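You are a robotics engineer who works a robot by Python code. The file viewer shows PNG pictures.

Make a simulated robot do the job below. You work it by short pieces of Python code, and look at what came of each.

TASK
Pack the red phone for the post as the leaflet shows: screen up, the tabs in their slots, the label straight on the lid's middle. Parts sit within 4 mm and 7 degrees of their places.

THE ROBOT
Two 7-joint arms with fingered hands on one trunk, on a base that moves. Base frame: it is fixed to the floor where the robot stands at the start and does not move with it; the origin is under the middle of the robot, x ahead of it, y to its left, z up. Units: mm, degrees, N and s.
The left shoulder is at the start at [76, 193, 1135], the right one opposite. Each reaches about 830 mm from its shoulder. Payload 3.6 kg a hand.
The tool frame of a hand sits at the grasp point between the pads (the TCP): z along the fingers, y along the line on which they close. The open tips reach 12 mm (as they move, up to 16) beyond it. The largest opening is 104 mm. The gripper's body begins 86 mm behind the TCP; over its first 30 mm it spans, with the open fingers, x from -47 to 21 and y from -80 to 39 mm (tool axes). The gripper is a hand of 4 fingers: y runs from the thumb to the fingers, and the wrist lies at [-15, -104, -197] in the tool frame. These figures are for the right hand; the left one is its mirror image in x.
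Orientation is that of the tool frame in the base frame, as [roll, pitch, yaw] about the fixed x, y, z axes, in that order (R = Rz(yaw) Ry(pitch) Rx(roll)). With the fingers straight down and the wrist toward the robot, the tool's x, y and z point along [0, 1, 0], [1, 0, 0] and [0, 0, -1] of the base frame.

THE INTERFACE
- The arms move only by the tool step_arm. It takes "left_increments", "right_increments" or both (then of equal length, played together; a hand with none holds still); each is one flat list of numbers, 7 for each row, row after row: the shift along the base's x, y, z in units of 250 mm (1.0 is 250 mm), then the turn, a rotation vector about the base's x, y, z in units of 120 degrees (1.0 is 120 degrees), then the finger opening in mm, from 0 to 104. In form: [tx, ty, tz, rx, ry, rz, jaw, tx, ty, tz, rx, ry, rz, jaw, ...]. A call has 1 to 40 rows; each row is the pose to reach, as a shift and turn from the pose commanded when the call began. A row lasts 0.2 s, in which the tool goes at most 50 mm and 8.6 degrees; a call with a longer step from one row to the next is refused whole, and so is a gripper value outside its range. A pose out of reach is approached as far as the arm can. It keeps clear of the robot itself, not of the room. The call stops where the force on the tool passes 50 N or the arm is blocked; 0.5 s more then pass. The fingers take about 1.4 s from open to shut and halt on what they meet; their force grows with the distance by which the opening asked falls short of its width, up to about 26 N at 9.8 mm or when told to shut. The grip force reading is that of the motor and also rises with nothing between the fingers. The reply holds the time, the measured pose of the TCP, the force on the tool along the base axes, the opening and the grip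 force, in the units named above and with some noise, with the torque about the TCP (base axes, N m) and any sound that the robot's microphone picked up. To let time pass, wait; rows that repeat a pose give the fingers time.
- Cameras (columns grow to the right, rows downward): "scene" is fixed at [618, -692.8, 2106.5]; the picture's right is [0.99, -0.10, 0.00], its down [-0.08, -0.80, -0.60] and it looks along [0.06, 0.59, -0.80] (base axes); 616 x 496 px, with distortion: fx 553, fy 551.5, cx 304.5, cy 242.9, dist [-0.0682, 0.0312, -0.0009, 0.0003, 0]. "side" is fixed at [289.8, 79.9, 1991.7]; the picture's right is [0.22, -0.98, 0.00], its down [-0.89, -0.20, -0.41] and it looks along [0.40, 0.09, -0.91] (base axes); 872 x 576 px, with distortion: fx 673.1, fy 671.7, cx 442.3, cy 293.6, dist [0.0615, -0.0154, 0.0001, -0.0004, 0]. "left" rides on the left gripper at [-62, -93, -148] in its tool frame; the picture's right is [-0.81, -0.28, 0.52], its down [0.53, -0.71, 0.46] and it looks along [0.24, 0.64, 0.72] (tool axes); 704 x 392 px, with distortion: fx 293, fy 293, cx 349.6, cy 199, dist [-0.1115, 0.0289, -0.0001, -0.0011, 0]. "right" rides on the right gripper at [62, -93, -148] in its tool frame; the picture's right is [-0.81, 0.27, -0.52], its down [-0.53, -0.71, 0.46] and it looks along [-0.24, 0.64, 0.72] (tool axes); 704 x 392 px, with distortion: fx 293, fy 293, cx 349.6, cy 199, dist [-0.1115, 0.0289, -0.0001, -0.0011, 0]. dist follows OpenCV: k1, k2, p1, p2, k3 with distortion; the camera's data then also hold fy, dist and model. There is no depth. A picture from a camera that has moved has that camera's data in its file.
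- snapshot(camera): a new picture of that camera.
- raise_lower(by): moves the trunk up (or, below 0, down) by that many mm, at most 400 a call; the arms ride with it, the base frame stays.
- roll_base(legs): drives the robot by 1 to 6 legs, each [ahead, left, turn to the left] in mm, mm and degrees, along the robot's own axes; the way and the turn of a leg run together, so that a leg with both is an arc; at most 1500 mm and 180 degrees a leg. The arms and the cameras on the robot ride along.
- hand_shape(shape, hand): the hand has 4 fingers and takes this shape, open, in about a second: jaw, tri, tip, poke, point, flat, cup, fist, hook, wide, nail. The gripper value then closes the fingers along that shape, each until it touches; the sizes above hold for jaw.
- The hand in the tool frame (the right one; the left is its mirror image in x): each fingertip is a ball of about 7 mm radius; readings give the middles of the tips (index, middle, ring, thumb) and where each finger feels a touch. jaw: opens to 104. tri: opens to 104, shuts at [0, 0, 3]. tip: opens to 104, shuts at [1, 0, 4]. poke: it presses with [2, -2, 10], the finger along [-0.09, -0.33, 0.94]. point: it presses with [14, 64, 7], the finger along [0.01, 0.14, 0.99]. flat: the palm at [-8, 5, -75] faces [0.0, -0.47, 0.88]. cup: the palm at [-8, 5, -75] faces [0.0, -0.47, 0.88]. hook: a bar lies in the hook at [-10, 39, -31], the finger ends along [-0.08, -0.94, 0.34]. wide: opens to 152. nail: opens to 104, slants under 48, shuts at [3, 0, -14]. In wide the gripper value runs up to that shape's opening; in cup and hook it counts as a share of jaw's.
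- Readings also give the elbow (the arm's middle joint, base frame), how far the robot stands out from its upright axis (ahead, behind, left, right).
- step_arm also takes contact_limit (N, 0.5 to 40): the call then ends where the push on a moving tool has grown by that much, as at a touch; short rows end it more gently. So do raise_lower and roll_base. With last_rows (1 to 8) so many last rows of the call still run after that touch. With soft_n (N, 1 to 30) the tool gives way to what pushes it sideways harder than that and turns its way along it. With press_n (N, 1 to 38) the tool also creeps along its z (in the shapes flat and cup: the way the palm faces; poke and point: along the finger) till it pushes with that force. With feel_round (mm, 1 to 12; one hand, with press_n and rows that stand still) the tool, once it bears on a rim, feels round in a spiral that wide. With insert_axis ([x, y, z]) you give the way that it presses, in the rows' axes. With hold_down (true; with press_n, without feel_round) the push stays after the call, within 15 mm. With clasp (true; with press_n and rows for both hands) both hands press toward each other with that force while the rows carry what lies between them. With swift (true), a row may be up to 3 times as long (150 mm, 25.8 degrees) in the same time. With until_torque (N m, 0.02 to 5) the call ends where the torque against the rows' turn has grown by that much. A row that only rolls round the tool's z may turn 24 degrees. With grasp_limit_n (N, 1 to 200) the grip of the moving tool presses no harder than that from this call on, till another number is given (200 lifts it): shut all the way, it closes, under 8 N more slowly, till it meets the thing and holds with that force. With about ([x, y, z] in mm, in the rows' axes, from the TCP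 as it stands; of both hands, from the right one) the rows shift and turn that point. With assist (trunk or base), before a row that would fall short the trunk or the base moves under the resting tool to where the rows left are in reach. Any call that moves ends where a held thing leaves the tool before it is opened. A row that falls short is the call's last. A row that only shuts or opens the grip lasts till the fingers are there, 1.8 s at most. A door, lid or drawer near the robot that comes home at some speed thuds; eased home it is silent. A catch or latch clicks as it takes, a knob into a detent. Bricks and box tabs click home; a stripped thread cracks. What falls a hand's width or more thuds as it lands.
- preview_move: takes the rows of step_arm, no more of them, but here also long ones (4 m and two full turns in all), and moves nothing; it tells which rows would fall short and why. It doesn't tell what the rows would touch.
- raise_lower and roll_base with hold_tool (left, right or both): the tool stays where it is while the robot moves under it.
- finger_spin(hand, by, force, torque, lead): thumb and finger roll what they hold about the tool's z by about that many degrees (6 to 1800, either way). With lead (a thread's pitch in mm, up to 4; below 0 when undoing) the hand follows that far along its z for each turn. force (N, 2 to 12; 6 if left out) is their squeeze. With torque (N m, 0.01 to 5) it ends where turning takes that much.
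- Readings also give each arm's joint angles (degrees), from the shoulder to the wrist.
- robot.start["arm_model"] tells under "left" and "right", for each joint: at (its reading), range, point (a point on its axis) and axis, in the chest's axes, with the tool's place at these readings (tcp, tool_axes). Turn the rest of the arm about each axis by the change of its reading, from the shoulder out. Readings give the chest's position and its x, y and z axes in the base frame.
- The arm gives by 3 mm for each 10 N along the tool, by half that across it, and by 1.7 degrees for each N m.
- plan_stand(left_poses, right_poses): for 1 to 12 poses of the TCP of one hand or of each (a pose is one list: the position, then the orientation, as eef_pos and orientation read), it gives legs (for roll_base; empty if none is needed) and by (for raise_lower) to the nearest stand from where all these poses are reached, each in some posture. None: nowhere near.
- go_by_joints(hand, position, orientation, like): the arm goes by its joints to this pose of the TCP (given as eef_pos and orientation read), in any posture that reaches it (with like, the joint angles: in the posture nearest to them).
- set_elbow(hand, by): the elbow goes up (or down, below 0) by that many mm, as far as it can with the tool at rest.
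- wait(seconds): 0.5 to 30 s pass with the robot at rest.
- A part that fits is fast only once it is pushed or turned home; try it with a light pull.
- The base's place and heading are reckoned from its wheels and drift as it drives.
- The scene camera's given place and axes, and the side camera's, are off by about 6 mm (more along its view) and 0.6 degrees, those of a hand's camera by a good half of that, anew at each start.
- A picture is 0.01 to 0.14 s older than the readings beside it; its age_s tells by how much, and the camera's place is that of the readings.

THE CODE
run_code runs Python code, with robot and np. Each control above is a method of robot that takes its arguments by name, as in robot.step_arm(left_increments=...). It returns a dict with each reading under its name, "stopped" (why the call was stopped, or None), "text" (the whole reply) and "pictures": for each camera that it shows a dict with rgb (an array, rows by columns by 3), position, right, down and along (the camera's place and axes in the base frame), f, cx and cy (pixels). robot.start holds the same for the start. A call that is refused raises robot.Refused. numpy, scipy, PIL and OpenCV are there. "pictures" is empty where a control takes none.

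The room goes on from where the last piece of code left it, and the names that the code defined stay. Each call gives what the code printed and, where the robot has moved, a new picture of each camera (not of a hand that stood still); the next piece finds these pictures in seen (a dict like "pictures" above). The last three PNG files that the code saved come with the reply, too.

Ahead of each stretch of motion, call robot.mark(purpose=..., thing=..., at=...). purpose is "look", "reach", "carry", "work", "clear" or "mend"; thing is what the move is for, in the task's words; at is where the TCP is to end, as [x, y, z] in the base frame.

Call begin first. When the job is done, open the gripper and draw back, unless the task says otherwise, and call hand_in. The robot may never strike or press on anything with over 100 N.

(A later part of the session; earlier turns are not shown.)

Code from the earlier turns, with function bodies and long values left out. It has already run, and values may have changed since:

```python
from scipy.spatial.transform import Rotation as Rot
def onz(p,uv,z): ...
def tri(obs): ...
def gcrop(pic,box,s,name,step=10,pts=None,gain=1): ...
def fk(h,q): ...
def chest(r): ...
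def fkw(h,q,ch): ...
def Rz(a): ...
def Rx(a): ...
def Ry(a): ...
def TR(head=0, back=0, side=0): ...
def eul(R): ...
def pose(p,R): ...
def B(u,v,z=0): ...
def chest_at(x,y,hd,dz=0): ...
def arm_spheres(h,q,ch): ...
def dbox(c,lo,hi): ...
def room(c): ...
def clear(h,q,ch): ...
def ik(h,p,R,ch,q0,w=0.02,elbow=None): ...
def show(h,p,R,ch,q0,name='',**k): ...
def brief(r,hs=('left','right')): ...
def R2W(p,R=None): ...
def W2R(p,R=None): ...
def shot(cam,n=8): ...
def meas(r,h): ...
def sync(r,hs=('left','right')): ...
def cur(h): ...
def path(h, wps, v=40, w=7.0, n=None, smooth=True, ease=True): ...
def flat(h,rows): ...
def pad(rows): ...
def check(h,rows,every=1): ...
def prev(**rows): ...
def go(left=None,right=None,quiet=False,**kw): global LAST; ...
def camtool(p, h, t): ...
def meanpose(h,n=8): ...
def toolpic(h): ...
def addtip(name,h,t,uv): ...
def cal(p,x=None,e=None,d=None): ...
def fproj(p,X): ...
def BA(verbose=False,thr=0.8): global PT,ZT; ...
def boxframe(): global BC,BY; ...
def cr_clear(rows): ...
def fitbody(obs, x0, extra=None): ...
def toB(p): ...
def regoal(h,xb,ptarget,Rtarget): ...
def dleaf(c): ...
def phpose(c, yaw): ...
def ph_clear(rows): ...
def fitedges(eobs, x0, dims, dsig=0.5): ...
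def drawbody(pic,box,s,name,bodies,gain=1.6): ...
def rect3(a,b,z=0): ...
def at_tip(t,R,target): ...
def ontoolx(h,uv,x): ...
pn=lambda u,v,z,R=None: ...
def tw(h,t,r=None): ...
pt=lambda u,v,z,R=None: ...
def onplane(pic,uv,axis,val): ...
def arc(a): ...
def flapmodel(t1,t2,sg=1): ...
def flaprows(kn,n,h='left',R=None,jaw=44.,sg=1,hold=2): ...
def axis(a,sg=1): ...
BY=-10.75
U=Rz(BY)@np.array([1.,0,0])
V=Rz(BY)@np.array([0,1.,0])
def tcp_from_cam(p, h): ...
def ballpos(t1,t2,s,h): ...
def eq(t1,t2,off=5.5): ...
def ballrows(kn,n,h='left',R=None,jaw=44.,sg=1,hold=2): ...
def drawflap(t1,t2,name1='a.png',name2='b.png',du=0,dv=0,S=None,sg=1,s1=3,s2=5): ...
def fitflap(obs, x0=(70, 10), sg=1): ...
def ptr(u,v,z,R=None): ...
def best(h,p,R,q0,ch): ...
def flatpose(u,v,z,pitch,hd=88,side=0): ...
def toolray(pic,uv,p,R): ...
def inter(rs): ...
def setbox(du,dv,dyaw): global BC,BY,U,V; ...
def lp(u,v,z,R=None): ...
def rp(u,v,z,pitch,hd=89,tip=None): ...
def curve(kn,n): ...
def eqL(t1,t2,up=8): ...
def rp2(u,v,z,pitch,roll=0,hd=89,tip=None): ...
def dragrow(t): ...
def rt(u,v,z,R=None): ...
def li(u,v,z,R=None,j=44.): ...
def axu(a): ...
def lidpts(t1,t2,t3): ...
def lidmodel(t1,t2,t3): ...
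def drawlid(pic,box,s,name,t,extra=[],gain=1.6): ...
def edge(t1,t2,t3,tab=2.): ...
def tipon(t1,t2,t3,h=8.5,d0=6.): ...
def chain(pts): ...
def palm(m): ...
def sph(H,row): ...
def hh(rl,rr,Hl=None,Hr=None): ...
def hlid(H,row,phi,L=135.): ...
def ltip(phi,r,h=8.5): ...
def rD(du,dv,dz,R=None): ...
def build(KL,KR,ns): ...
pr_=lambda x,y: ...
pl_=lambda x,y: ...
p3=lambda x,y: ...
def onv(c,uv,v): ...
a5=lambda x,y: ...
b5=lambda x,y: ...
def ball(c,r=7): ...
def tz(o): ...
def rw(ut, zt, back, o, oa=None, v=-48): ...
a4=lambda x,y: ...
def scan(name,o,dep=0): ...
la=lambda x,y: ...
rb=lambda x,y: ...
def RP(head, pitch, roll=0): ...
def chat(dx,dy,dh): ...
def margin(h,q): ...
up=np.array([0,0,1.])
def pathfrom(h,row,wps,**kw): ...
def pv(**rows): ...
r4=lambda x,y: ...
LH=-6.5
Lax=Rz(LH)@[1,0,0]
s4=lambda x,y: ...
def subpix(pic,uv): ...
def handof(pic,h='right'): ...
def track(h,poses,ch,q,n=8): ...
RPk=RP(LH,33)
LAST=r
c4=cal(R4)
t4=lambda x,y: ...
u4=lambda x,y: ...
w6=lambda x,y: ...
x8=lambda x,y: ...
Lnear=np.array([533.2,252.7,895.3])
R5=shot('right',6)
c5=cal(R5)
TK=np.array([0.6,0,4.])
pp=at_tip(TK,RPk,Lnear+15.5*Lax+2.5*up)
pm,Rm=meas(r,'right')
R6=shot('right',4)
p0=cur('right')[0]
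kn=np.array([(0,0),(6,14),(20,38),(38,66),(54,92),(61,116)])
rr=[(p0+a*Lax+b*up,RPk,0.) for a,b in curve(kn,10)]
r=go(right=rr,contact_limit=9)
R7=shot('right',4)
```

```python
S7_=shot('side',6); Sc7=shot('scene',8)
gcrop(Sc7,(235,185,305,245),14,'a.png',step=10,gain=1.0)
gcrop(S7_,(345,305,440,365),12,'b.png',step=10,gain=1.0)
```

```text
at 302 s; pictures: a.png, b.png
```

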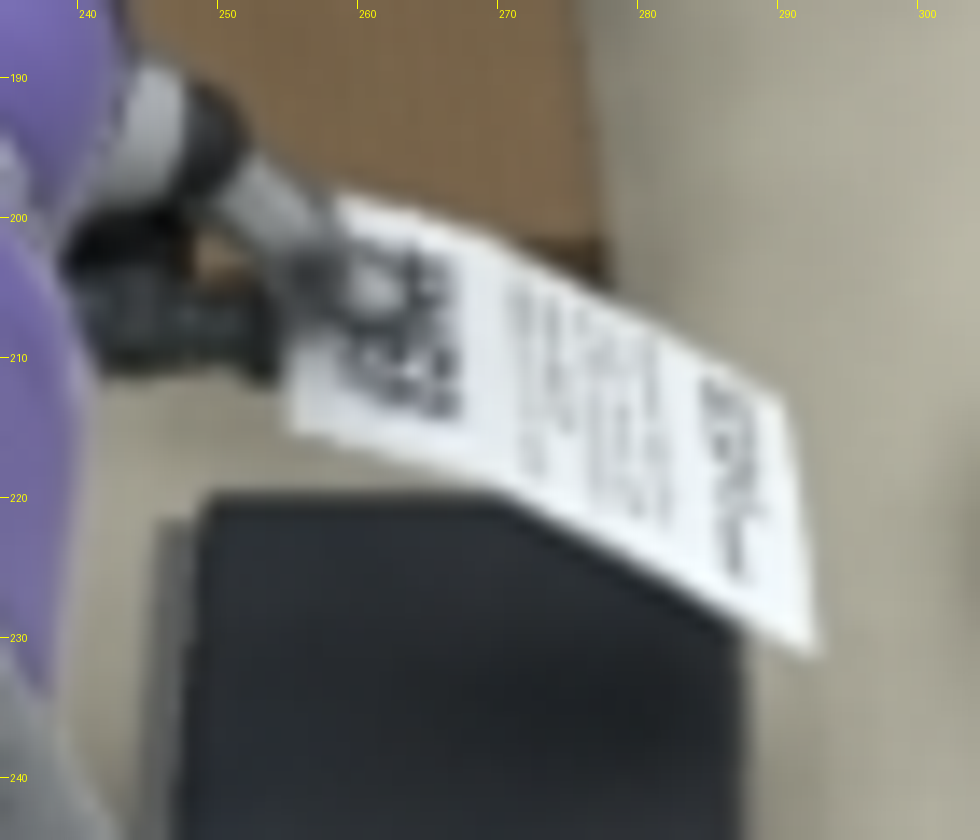

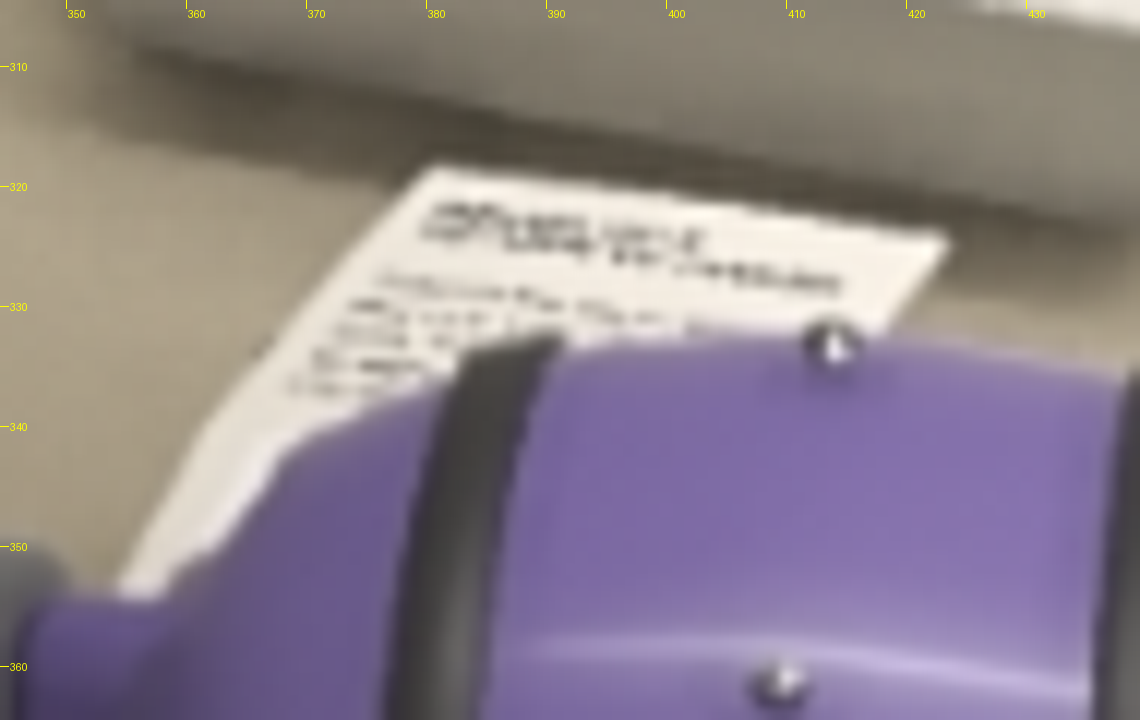

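```python
c7=cal(R7); sc=cal(Sc7); sd=cal(S7_)
fR=lambda x,y:(130+x/4-.5,150+y/4-.5); fS=lambda x,y:(235+x/14-.5,185+y/14-.5); fD=lambda x,y:(345+x/12-.5,305+y/12-.5)
pm,Rm=meas(LAST,'right'); Hf=Rz(LH)
for k,o in {'fr':[(c7,fR(449,519)),(sc,fS(820,660)),(sd,fD(953,233))],'fl':[(c7,fR(778,610)),(sc,fS(780,397)),(sd,fD(430,163))],'nr':[(c7,fR(675,328)),(sc,fS(287,432))],'kr':[(c7,fR(560,460)),(sc,fS(500,490))],'kl':[(sd,fD(205,425)),(sc,fS(480,238))]}.items():
    X,e=tri(o); print(k,X,'rel',(Hf.T@(X-pm)).round(1),'tool',(Rm.T@(X-pm)).round(1),e)
```

```text
fr [688.9 196.2 964.2] rel [ 88.3 -39.3 -52.2] tool [ 39.6  -4.1 102.3] [array([-0.8,  0.9]), array([0.1, 0.2]), array([-0.5,  0.4])]
fl [688.  271.7 951.3] rel [ 78.8  35.6 -65.1] tool [-35.3  11.8 101.7] [array([-1.7,  0.8]), array([0. , 0.2]), array([-1.1,  0.5])]
nr [ 593.9  211.4 1025.6] rel [ -7.8 -34.9   9.2] tool [ 34.9  -3.5 -11.7] [array([0. , 0.3]), array([-0. ,  0.1])]
kr [ 631.7  207.3 1009.3] rel [ 30.2 -34.7  -7.1] tool [ 34.8 -10.4  29.1] [array([-0. , -0.1]), array([ 0., -0.])]
kl [631.6 282.3 992.8] rel [ 21.6  39.8 -23.6] tool [-39.7   8.1  31.1] [array([-0.1, -0.5]), array([-0.3,  0.2])]
at 302 s; pictures: none, as the robot has not moved
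```

```python
Rh=RP(BY+90,33,12)
FRt=np.array([39.6,-4.1,102.3]); FLt=np.array([-35.3,11.8,101.7]); FM=(FRt+FLt)/2
print(Rz(-BY)@Rh@FRt,Rz(-BY)@Rh@FLt)
ph=at_tip(FM,Rh,B(0,57.5,31+18)); print(toB(ph))
rr=path('right',[(ph,Rh,0.)],v=25,w=6.5)
RL4=TR(BY-15,0,0)
rl=path('left',[lp(0,98,78,RL4)],n=12)
prev(left=rl,right=rr)
print(hh(lp(0,45,39,RL4),(B(0,-37,52),Rh,0)))
```

```text
[ 39.59  83.5  -59.26] [-36.98  83.   -58.91]
[ -1.3  -25.75 108.09]
left rows 16 min clearance (25, 'ball', 'wall') max ik err 0.0 end q [ -7.  65.  45. 118.  77. -66.  -4.] elbow [ 164.  682. 1038.]
right rows 16 min clearance (80, 'h3', 'printer') max ik err 0.0 end q [115. -12. -85.  63. -84.  76. -10.] elbow [ 512.   96. 1113.]
every row is in reach
left fingertips at the last pose, as now bent (base frame): [[603.0, 598.0, 898.0], [541.0, 637.0, 957.0], [541.0, 653.0, 962.0], [571.0, 601.0, 925.0]]
right fingertips at the last pose, as now bent (base frame): [[607.0, 477.0, 925.0], [599.0, 429.0, 965.0], [584.0, 425.0, 972.0], [607.0, 480.0, 933.0]]
(np.float64(44.53372387907448), array([-9., 49., 79.]), array([ 11.,  -5., 100.]))
at 302 s; pictures: scene, side
```

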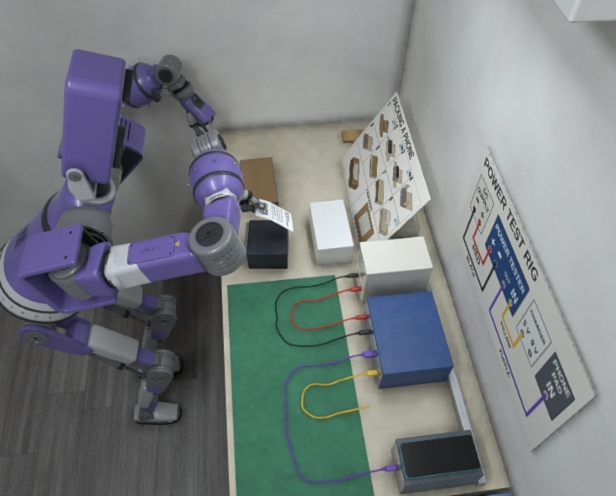

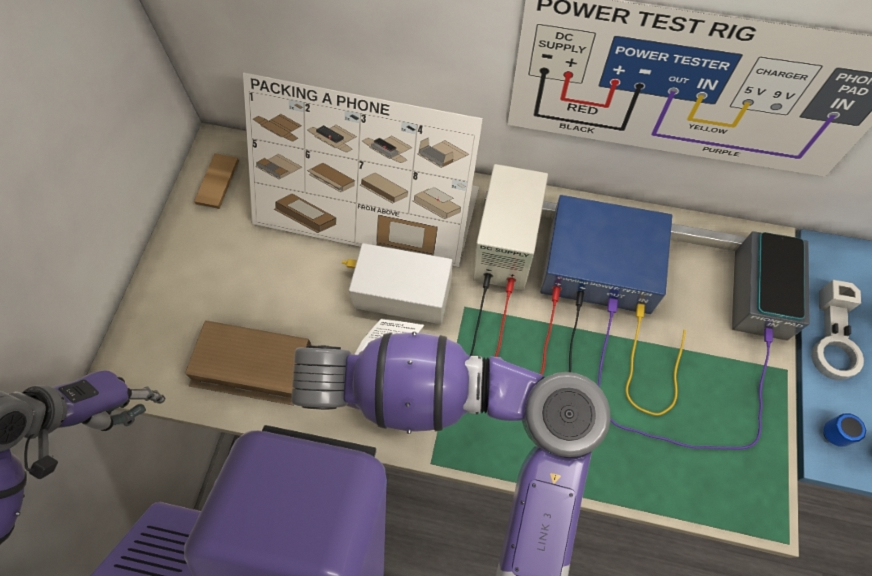

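```python
RL4=TR(BY-12,0,0); rl=path('left',[lp(0,92,78,RL4)],n=12)
robot.mark(purpose='carry',thing='label',at=[float(x) for x in W2R(ph,Rh)[0]])
r=go(left=rl,right=rr+[rr[-1]]*2)
R8=shot('right',6); L8=shot('left',6); S8_=shot('side',6); Sc8=shot('scene',6)
gcrop(R8,(130,150,460,392),4,'a.png',step=20,gain=1.3)
gcrop(L8,(280,0,560,280),4,'b.png',step=20,gain=1.6)
gcrop(S8_,(175,300,325,405),8,'c.png',step=20,gain=1.3)
```

```text
t 306.5 stopped: None
left [541.9, 616.1, 897.8] [-179.4, -0.1, 79.7] F [-0.3, 0.1, -0.5] M [-0.02, -0.02, 0.0] w 0.0 gf 0.1 point 
   tips [[-14.1, 63.4, -0.8], [10.0, -7.4, -57.2], [24.3, -9.6, -63.4], [-18.7, 30.5, -27.1]] q [-6.7, 64.7, 44.5, 120.3, 73.5, -67.3, 1.7] el [163.4, 683.1, 1036.4]
right [605.1, 475.4, 929.8] [-123.3, 10.1, -4.9] F [0.0, -0.7, 0.6] M [-0.01, -0.01, 0.02] w 0.0 gf 25.9 tip 
   tips [[1.9, 1.7, 4.1], [-9.2, -2.8, -57.8], [-24.8, -4.4, -65.1], [0.8, -6.0, 2.1]] q [114.5, -12.0, -84.6, 63.3, -84.6, 75.7, -10.2] el [511.0, 94.8, 1110.9]
  | right_touch: [[1.4, -0.7, 3.1], -, -, [2.0, -1.6, 2.7]]
  | left joints allow a turn about the tool's z of: [180.0, -180.0]
  | right joints allow a turn about the tool's z of: [360.0, -100.0]
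  | robot x, y, heading: [136.2, 195.7, -0.2]
  | chest position: [196.8, 196.8, 1149.0]
  world left [542.66 614.49 897.8 ]
  world right [605.74 473.73 929.8 ]
at 306 s; pictures: scene, right, left, side, a.png, b.png, c.png
```

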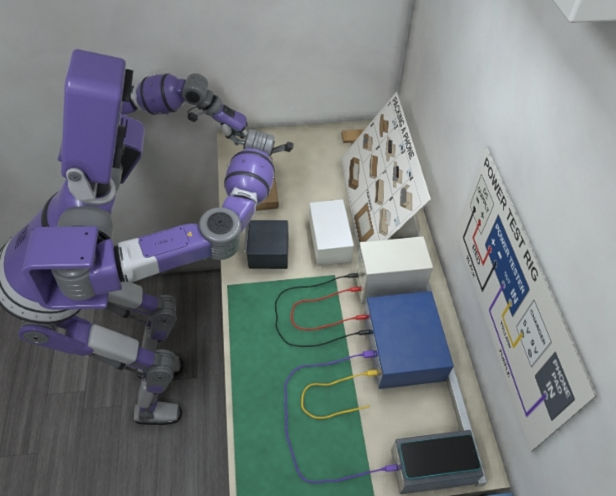

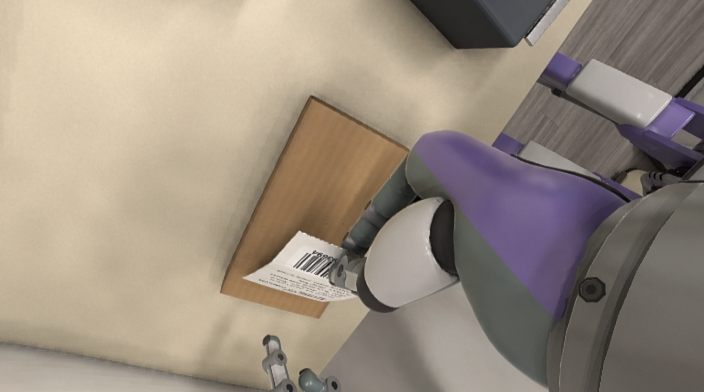

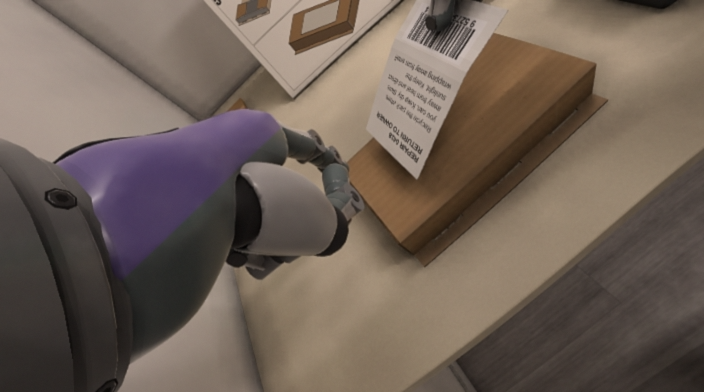

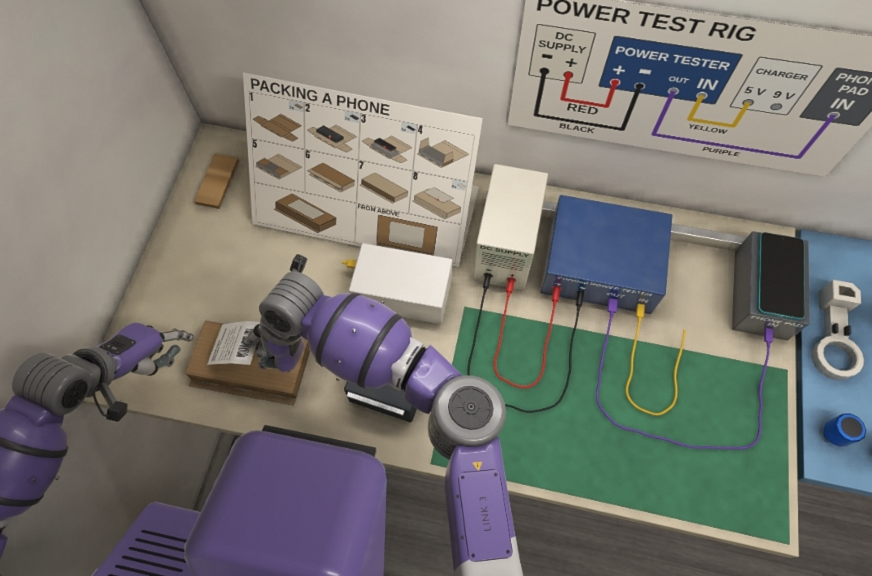

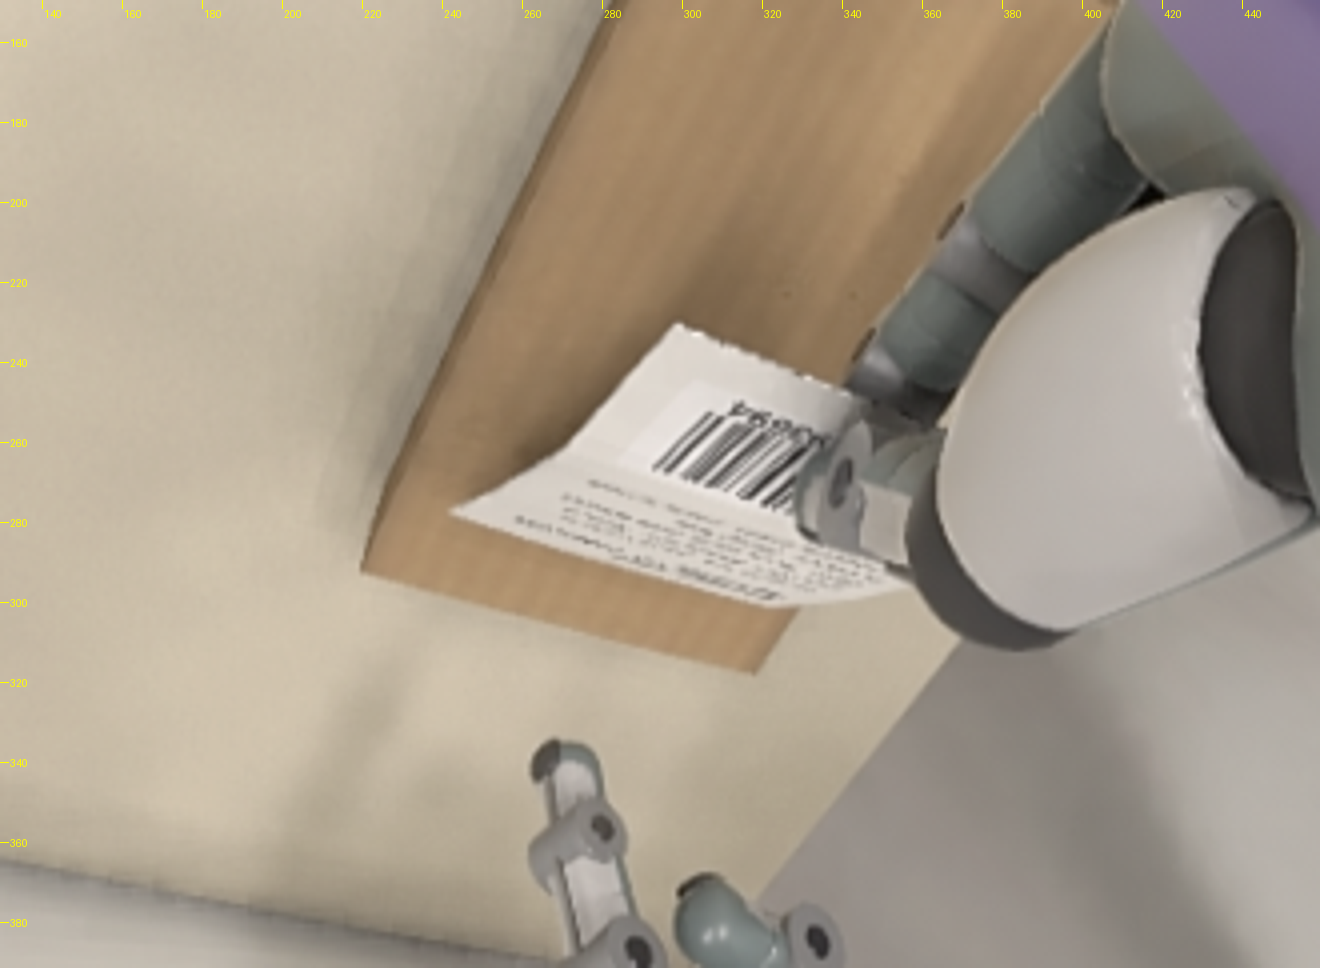

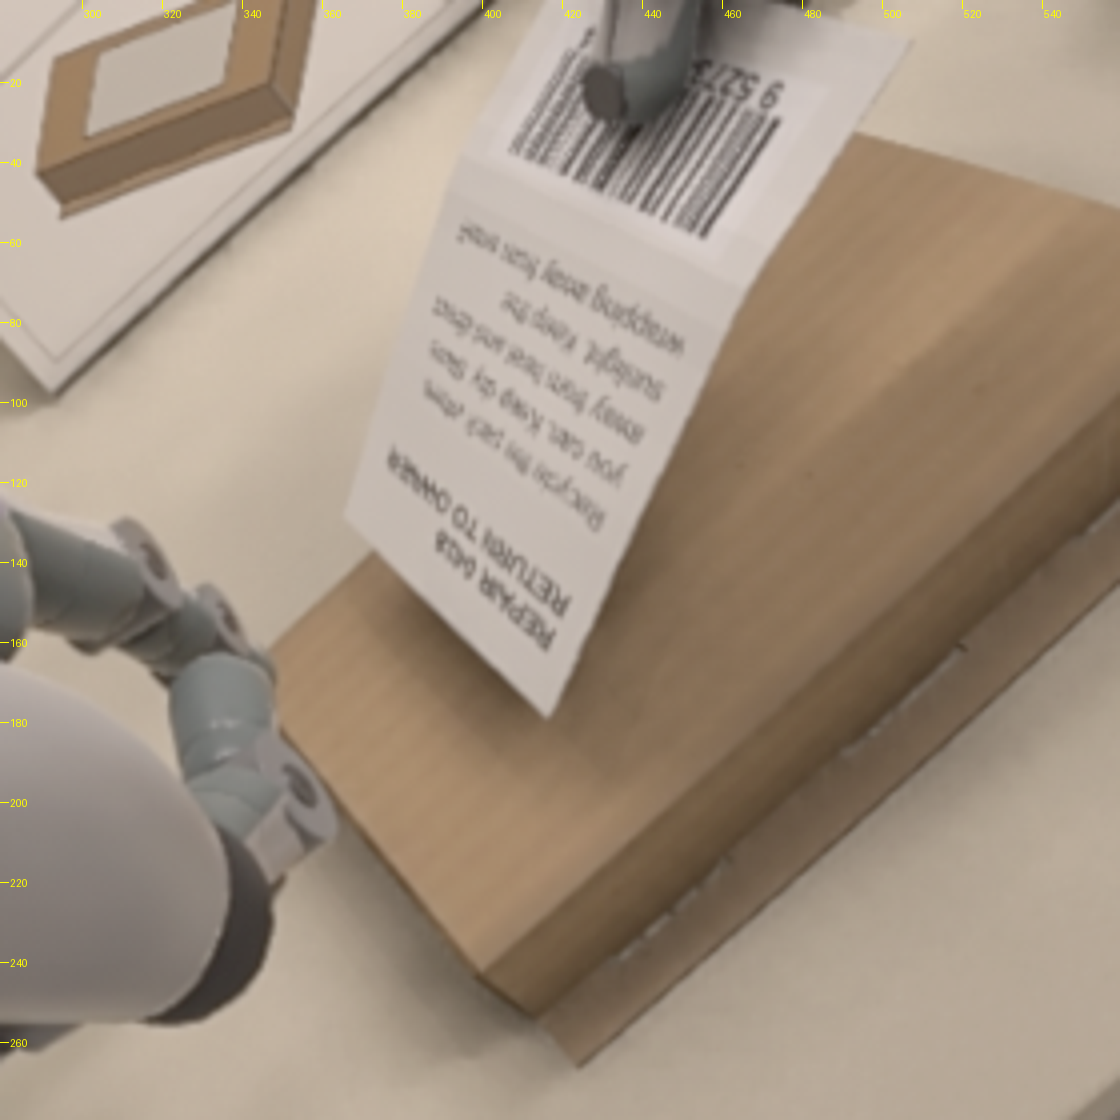

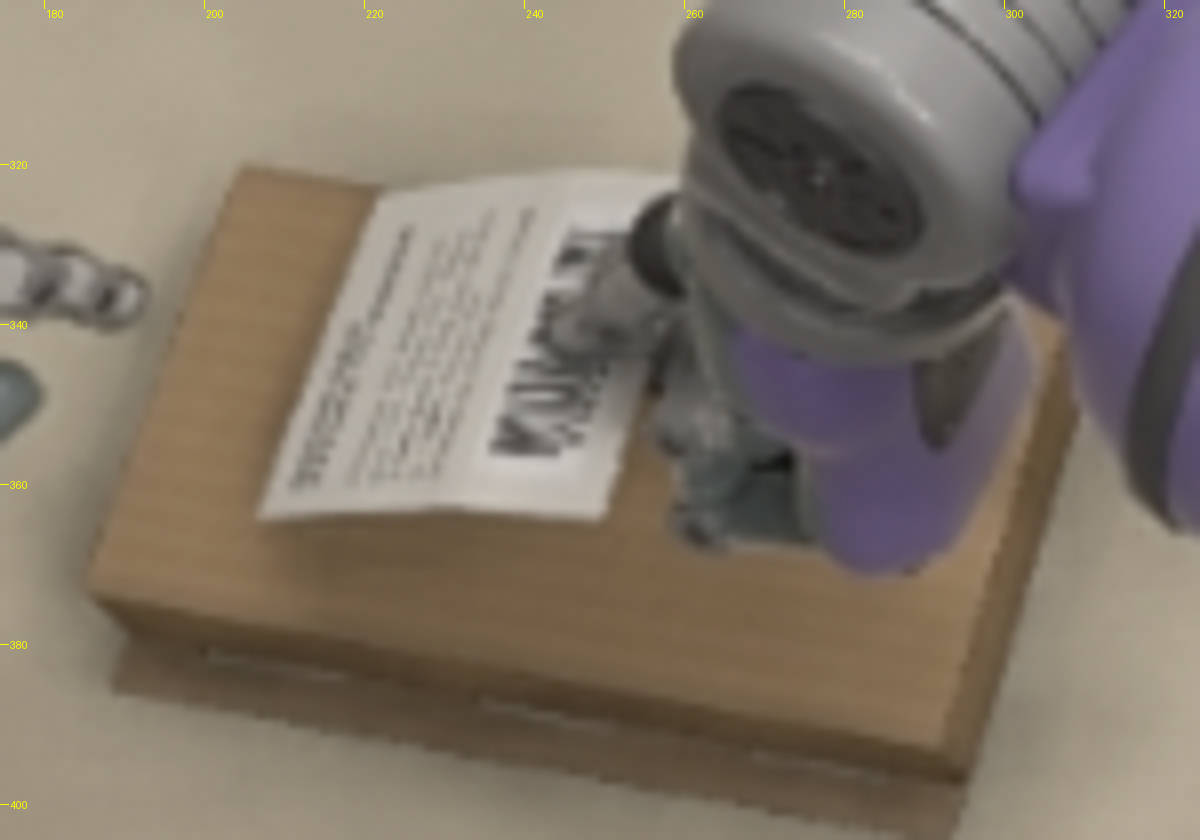

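```python
gcrop(R8,(290,80,340,120),16,'a.png',step=10,gain=1.3); gcrop(L8,(570,45,620,115),12,'b.png',step=10,gain=1.8)
aR=lambda x,y:(130+x/4-.5,150+y/4-.5); aL=lambda x,y:(280+x/4-.5,y/4-.5); aS=lambda x,y:(175+x/8-.5,300+y/8-.5)
cR,cL,cS=cal(R8),cal(L8),cal(S8_)
ZL=ZT+31
for nm,c,pts in (('R',cR,{'BL':aR(361,572),'FL':aR(755,674),'BR':(310.5,96)}),('L',cL,{'FL':aL(481,973),'FR':(594,62.5),'b':aL(372,552),'r':aL(858,130)}),('S',cS,{'BL':aS(240,166),'FL':aS(86,592),'FR':aS(940,748)})):
    print(nm,{k:toB(onz(c,uv,ZL))[:2].round(1) for k,uv in pts.items()})
obs_={'farback':[(cR,aR(449,512)),(cL,aL(343,518)),(cS,aS(381,190))],'farfront':[(cR,aR(775,607)),(cL,aL(547,720)),(cS,aS(258,519))],'nearfront':[(cL,aL(914,39)),(cS,aS(604,518))],'kinkfront':[(cL,aL(748,288)),(cS,aS(450,505))],'kinkback':[(cR,aR(563,450)),(cL,aL(462,160))]}
for k,o in obs_.items():
    X,e=tri(o); print(k,toB(X).round(1),e)
```

```text
R {'BL': array([49.7, 94.8]), 'FL': array([-52.2,  94.7]), 'BR': array([ 51.8, -97.4])}
L {'FL': array([-54.6,  95.7]), 'FR': array([-53. , -96.3]), 'b': array([48.6, 52.7]), 'r': array([ 42. , -97.1])}
S {'BL': array([50.5, 96.7]), 'FL': array([-51.6,  95.5]), 'FR': array([-51.6, -95.8])}
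farback [42.1 54.3 51.2] [array([-1.5,  0.2]), array([-0.9, -0.5]), array([0.3, 1.1])]
farfront [-35.1  56.4  49.6] [array([-0.8,  0.3]), array([-0.6, -0.8]), array([0.1, 0.8])]
nearfront [-38.4 -38.2 112.2] [array([-2.2, -0.4]), array([0.2, 0.7])]
kinkfront [-38.1  -2.   98.8] [array([-2.8, -0.5]), array([0.4, 0.9])]
kinkback [37.9 -4.4 98.5] [array([ 0.9, -0.7]), array([-0.9,  0.1])]
at 306 s; pictures: a.png, b.png
```

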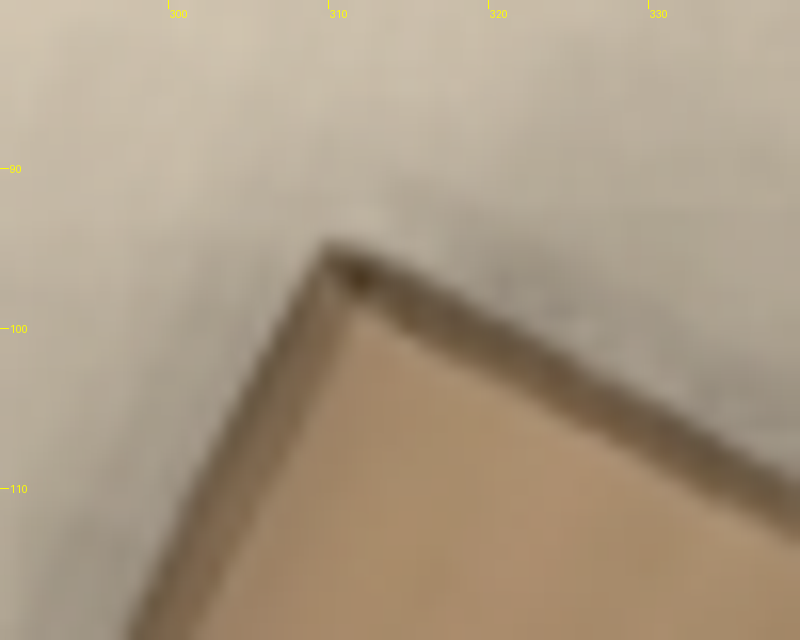

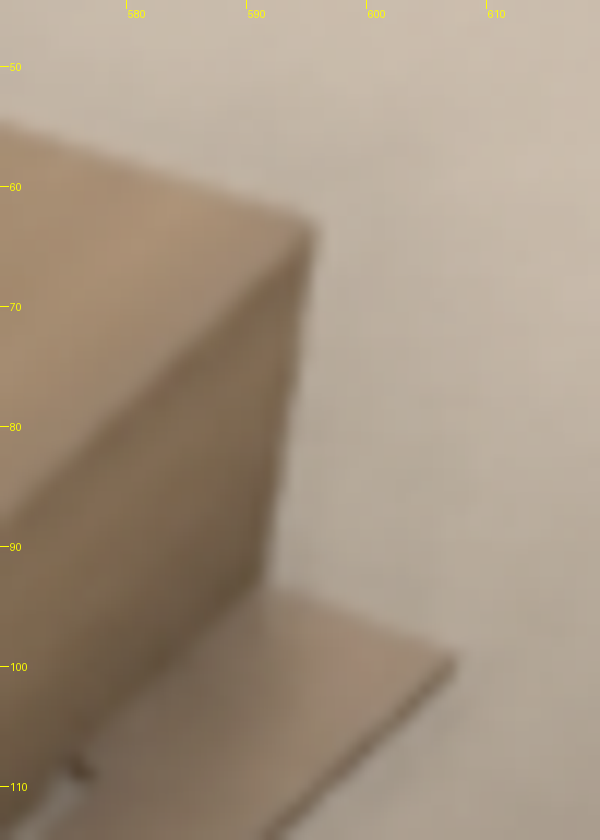

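```python
LIDC={'BL':(51.3,96),'FL':(-51.3,96),'FR':(-51.3,-96),'BR':(51.3,-96)}
def reg(c,pts):
    # shift the camera in the plane so that the lid's corners fall on the model
    d=np.mean([np.array(LIDC[k])-toB(onz(c,uv,ZL))[:2] for k,uv in pts.items()],0)
    q=dict(c); q['position']=np.array(c['position'])+U*d[0]+V*d[1]; return q,d
gR,dR=reg(cR,{'BL':aR(361,572),'FL':aR(755,674),'BR':(311.2,98.3)}); gL,dL=reg(cL,{'FL':aL(481,973),'FR':(595.2,62.8)}); gS,dS=reg(cS,{'BL':aS(240,166),'FL':aS(86,592),'FR':aS(940,748)})
print(dR,dL,dS)
m={id(cR):gR,id(cL):gL,id(cS):gS}; Q={}
for k,o in obs_.items():
    X,e=tri([(m[id(c)],uv) for c,uv in o]); Q[k]=toB(X); print(k,Q[k].round(1),e)
fm=(Q['farback']+Q['farfront'])/2; print(fm)
pc,Rcur=cur('right'); piv=B(*fm)
dR_=Rz(1.9)@Rot.from_rotvec(np.radians(0.8)*V).as_matrix()
Rh2=dR_@Rcur; p2=B(0,57.3,31+4.5)+dR_@(pc-piv)
print(toB(p2),(dR_@(B(*Q['farback'])-piv)),toB(B(0,57.3,35.5)+dR_@(B(*Q['farback'])-piv)))
rr=path('right',[(p2,Rh2,0.)],n=4)
robot.mark(purpose='carry',thing='label',at=[float(x) for x in W2R(p2,Rh2)[0]])
r=go(right=rr+[rr[-1]])
R9=shot('right',6); L9=shot('left',6); S9_=shot('side',6)
gcrop(R9,(180,70,400,350),4,'a.png',step=20,gain=1.3)
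gcrop(L9,(330,0,620,280),4,'b.png',step=20,gain=1.6)
gcrop(S9_,(175,300,325,405),8,'c.png',step=20,gain=1.3)
```

```text
[1.06 0.89] [2.92 0.32] [ 0.47 -0.12]
farback [43.1 54.5 52.1] [array([-1.1,  0.3]), array([-0.1, -0.3]), array([0.1, 0.6])]
farfront [-33.8  56.6  50.4] [array([-0.6,  0.3]), array([ 0.6, -0.2]), array([-0. ,  0.2])]
nearfront [-36.9 -37.8 112.4] [array([-0.2, -0. ]), array([0. , 0.1])]
kinkfront [-36.9  -1.7  99.2] [array([-1. , -0.2]), array([0.1, 0.3])]
kinkback [39.3 -3.7 99.2] [array([ 0.5, -0.4]), array([-0.5,  0. ])]
[ 4.64 55.53 51.25]
[ -2.45 -24.11  92.42] [38.48  1.38  0.31] [38.51 57.53 35.81]
t 307.8 stopped: None
right [603.3, 477.5, 914.8] [-123.6, 11.1, -2.9] F [0.2, 0.3, 0.8] M [0.01, -0.02, 0.01] w 0.0 gf 25.5 tip 
   tips [[1.9, 1.7, 4.1], [-9.2, -2.8, -57.8], [-24.8, -4.4, -65.1], [0.8, -6.0, 2.1]] q [112.9, -13.4, -85.1, 59.8, -84.1, 76.0, -14.3] el [507.9, 104.0, 1103.0]
  | right_touch: [[0.9, -0.7, 2.8], -, -, [2.2, -1.2, 3.2]]
  | right joints allow a turn about the tool's z of: [40.0, -90.0]
  | robot x, y, heading: [136.2, 195.7, -0.2]
  | chest position: [196.8, 196.7, 1149.0]
  world right [603.94 475.83 914.8 ]
at 308 s; pictures: scene, right, side, a.png, b.png, c.png
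```

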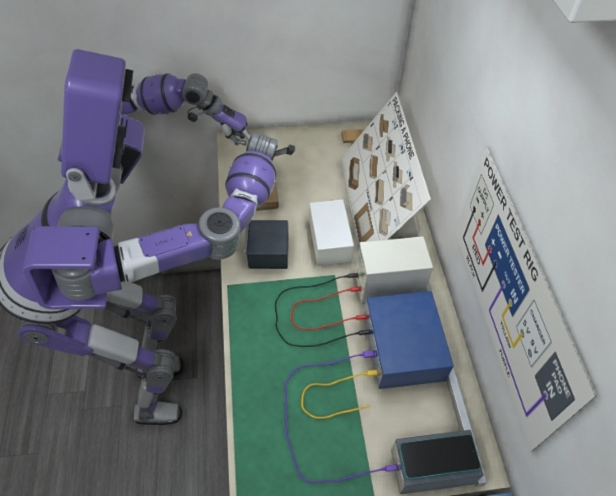

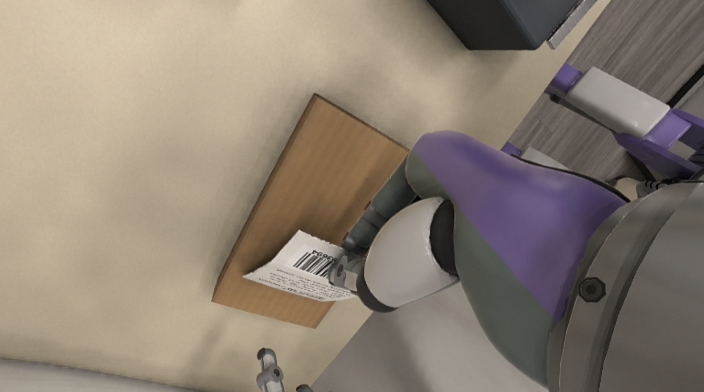

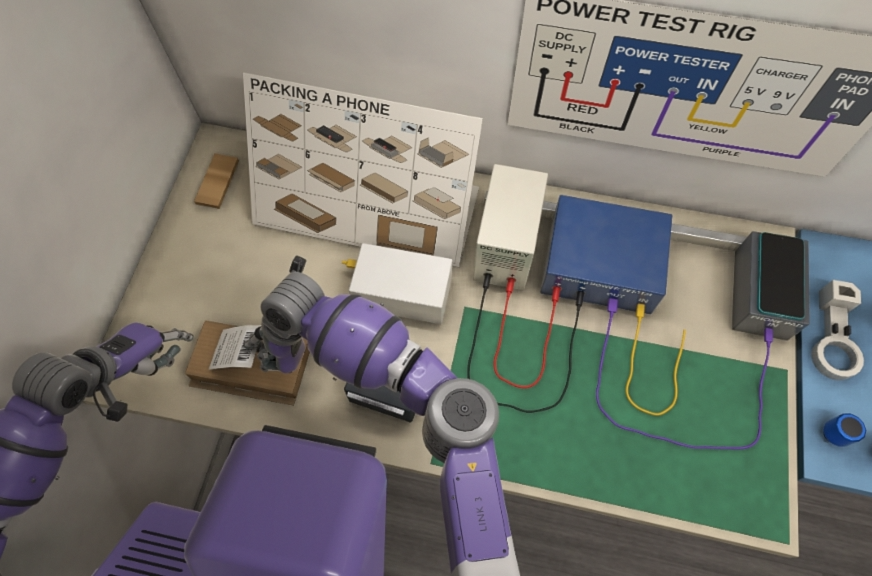

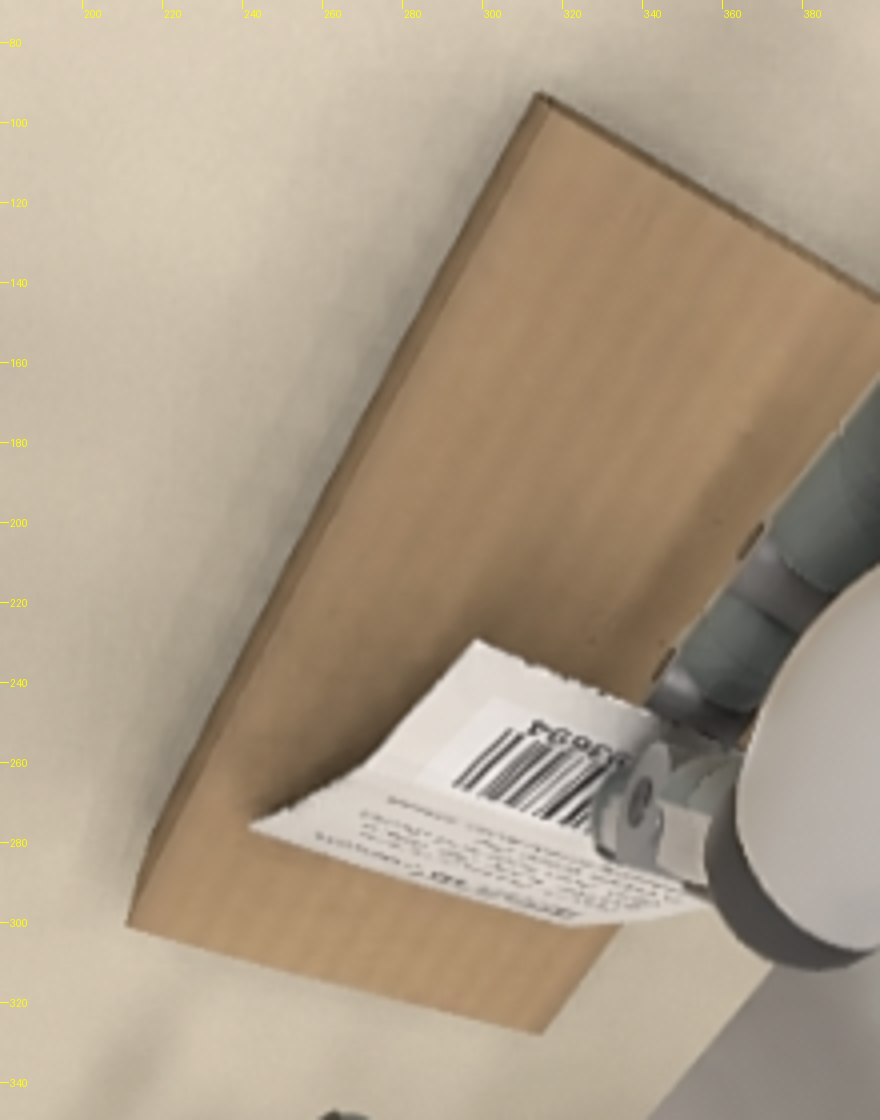

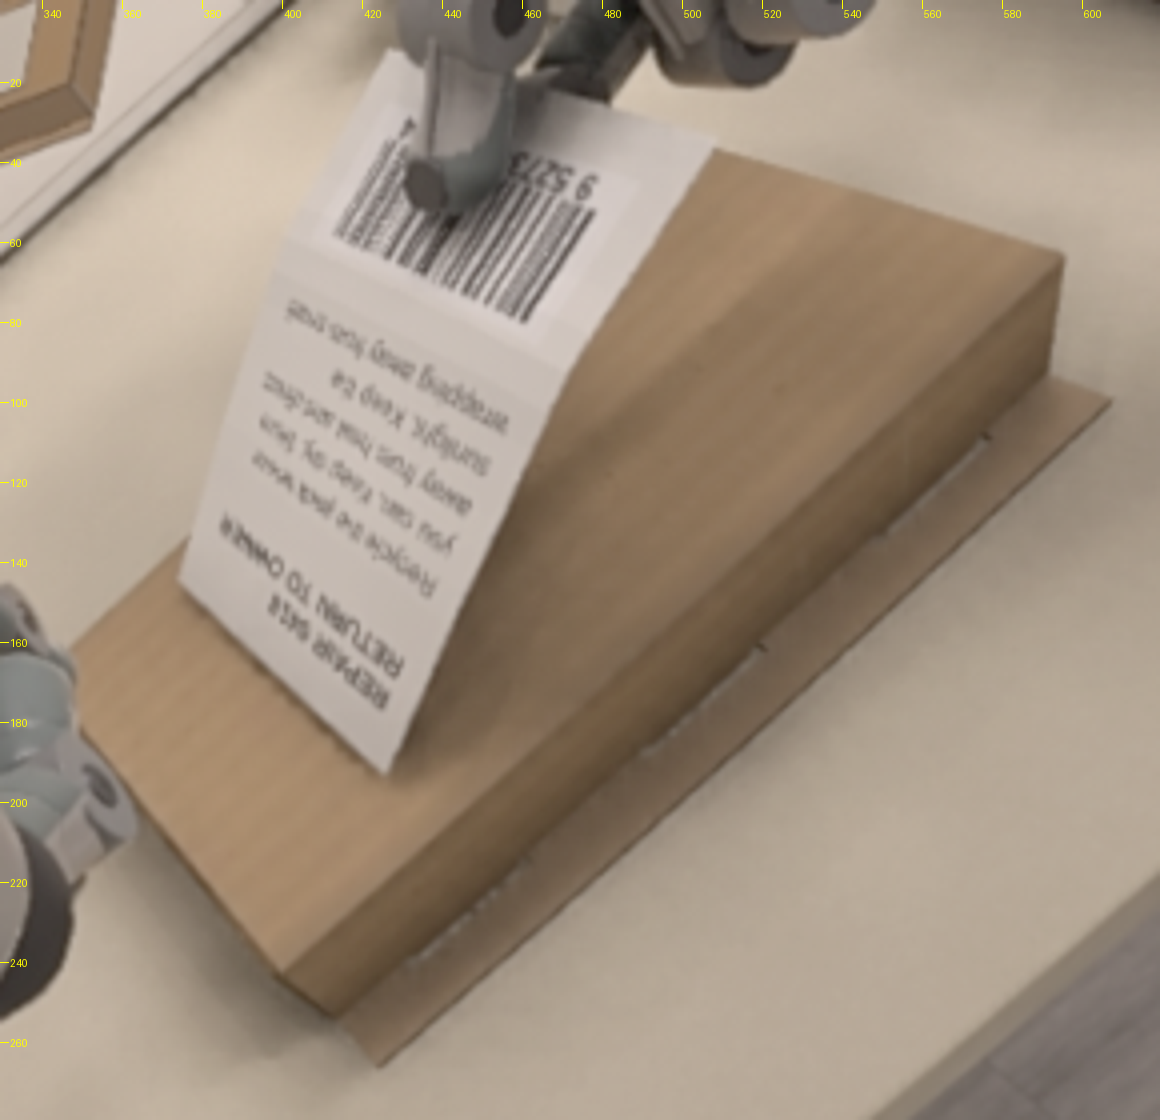

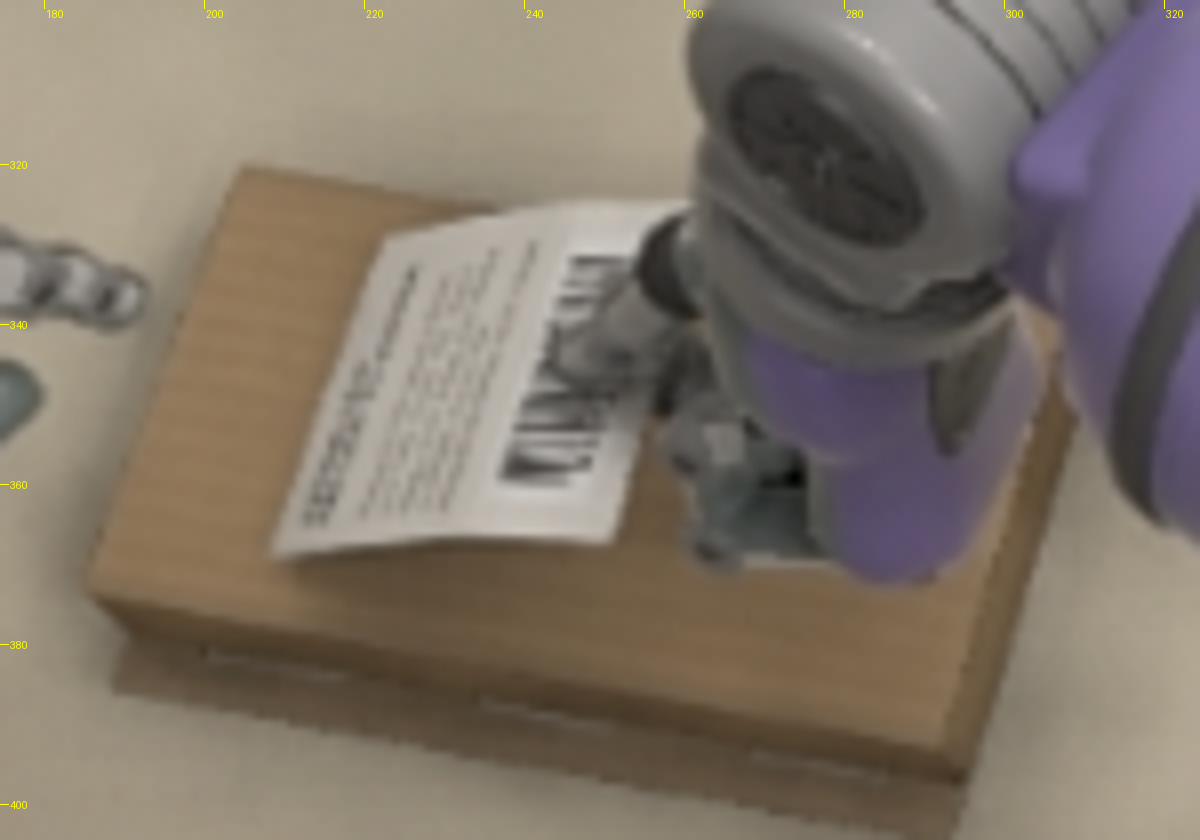

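```python
bR=lambda x,y:(180+x/4-.5,70+y/4-.5); bL=lambda x,y:(330+x/4-.5,y/4-.5)
gR,dR=reg(cal(R9),{'BL':bR(126,925),'FL':bR(542,1035),'BR':bR(551,106)}); gL,dL=reg(cal(L9),{'FL':bL(281,973),'FR':bL(1065,255)}); gS,dS=reg(cal(S9_),{'BL':aS(240,166),'FL':aS(86,592),'FR':aS(940,748)})
print(dR,dL,dS)
for k,o in {'farback':[(gR,bR(248,827)),(gL,bL(177,580)),(gS,aS(384,238))],'farfront':[(gR,bR(572,927)),(gL,bL(386,777)),(gS,aS(270,557))],'nearfront':[(gL,bL(716,137)),(gS,aS(611,543))],'nearback':[(gL,bL(388,47)),(gR,bR(476,638))],'kinkfront':[(gL,bL(568,375)),(gS,aS(455,537))],'kinkback':[(gR,bR(362,765)),(gL,bL(286,245))]}.items():
    X,e=tri(o); Q[k]=toB(X); print(k,Q[k].round(1),e)
print((Q['farback']+Q['farfront'])/2,(Q['nearback']+Q['nearfront'])/2, tw('right',(1.3,-2,3)))
```

```text
[1.61 0.68] [3.33 0.24] [ 0.47 -0.12]
farback [38.8 57.4 35.3] [array([-0.2,  0.3]), array([0.2, 0.1]), array([0.1, 0. ])]
farfront [-37.8  57.5  35.6] [array([-0.3, -0. ]), array([ 0.1, -0.4]), array([-0.1,  0.2])]
nearfront [-37.5 -35.7  98.4] [array([0.9, 0.2]), array([-0.1, -0.3])]
nearback [ 38.4 -36.   99.1] [array([ 0.3, -0.1]), array([-0.4,  0.3])]
kinkfront [-39.3   0.7  85.2] [array([-0.4, -0.1]), array([0.1, 0.1])]
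kinkback [38.1  0.  82.4] [array([ 0.2, -0.2]), array([-0.2,  0. ])]
[ 0.5  57.46 35.45] [  0.48 -35.83  98.75] [ -2.29 -19.52  93.75]
at 308 s; pictures: none, as the robot has not moved
```

```python
pc,Rcur=cur('right')
kn=np.array([(77,62.7),(77,58),(79.3,54),(84.7,45),(89.2,35),(91.8,27),(93.4,21.5)])
rr=[(pc-0.4*U-(d-77)*V+(h-62.7)*up,Rcur,0.) for d,h in curve(kn,9)]
rl=[(cur('left')[0],RL4,104.)]*2+path('left',[lp(0,47,53,RL4)],n=7)
print(pv(left=rl,right=rr))
robot.mark(purpose='carry',thing='label',at=[float(x) for x in W2R(rr[-1][0],Rcur)[0]])
r=go(left=rl,right=rr,contact_limit=5)
R9=shot('right',5); L9=shot('left',5); S9_=shot('side',6)
gcrop(R9,(150,40,420,392),3,'a.png',step=20,gain=1.3)
gcrop(L9,(280,0,620,340),3,'b.png',step=20,gain=1.6)
gcrop(S9_,(175,300,325,405),8,'c.png',step=20,gain=1.3)
```

```text
['every row is in reach']
t 310.6 stopped: None
left [545.3, 572.8, 873.3] [-180.0, -0.2, 79.6] F [-0.3, -0.1, 0.1] M [-0.01, 0.0, -0.05] w 0.0 gf 0.1 point 
   tips [[-14.1, 63.4, -0.8], [10.0, -7.4, -57.2], [24.3, -9.6, -63.4], [-18.7, 30.5, -27.1]] q [-7.4, 66.6, 36.7, 126.6, 65.5, -61.9, 12.4] el [167.1, 681.8, 1037.8]
right [604.3, 460.0, 872.5] [-123.7, 11.0, -3.1] F [1.2, 0.4, 0.4] M [0.02, 0.01, 0.01] w 0.0 gf 26.0 tip 
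   tips [[1.9, 1.7, 4.1], [-9.2, -2.8, -57.8], [-24.8, -4.4, -65.1], [0.8, -6.0, 2.1]] q [109.1, -10.1, -87.6, 63.1, -86.3, 72.8, -14.8] el [510.1, 87.4, 1080.9]
  | right_touch: [[0.3, -1.4, 3.0], -, -, [2.1, -2.0, 3.4]]
  | left joints allow a turn about the tool's z of: [190.0, -50.0]
  | right joints allow a turn about the tool's z of: [50.0, -90.0]
  | robot x, y, heading: [136.3, 195.7, -0.2]
  | chest position: [197.1, 196.2, 1148.3]
  world left [546.02 571.18 873.3 ]
  world right [604.93 458.33 872.5 ]
at 311 s; pictures: scene, right, left, side, a.png, b.png, c.png
```

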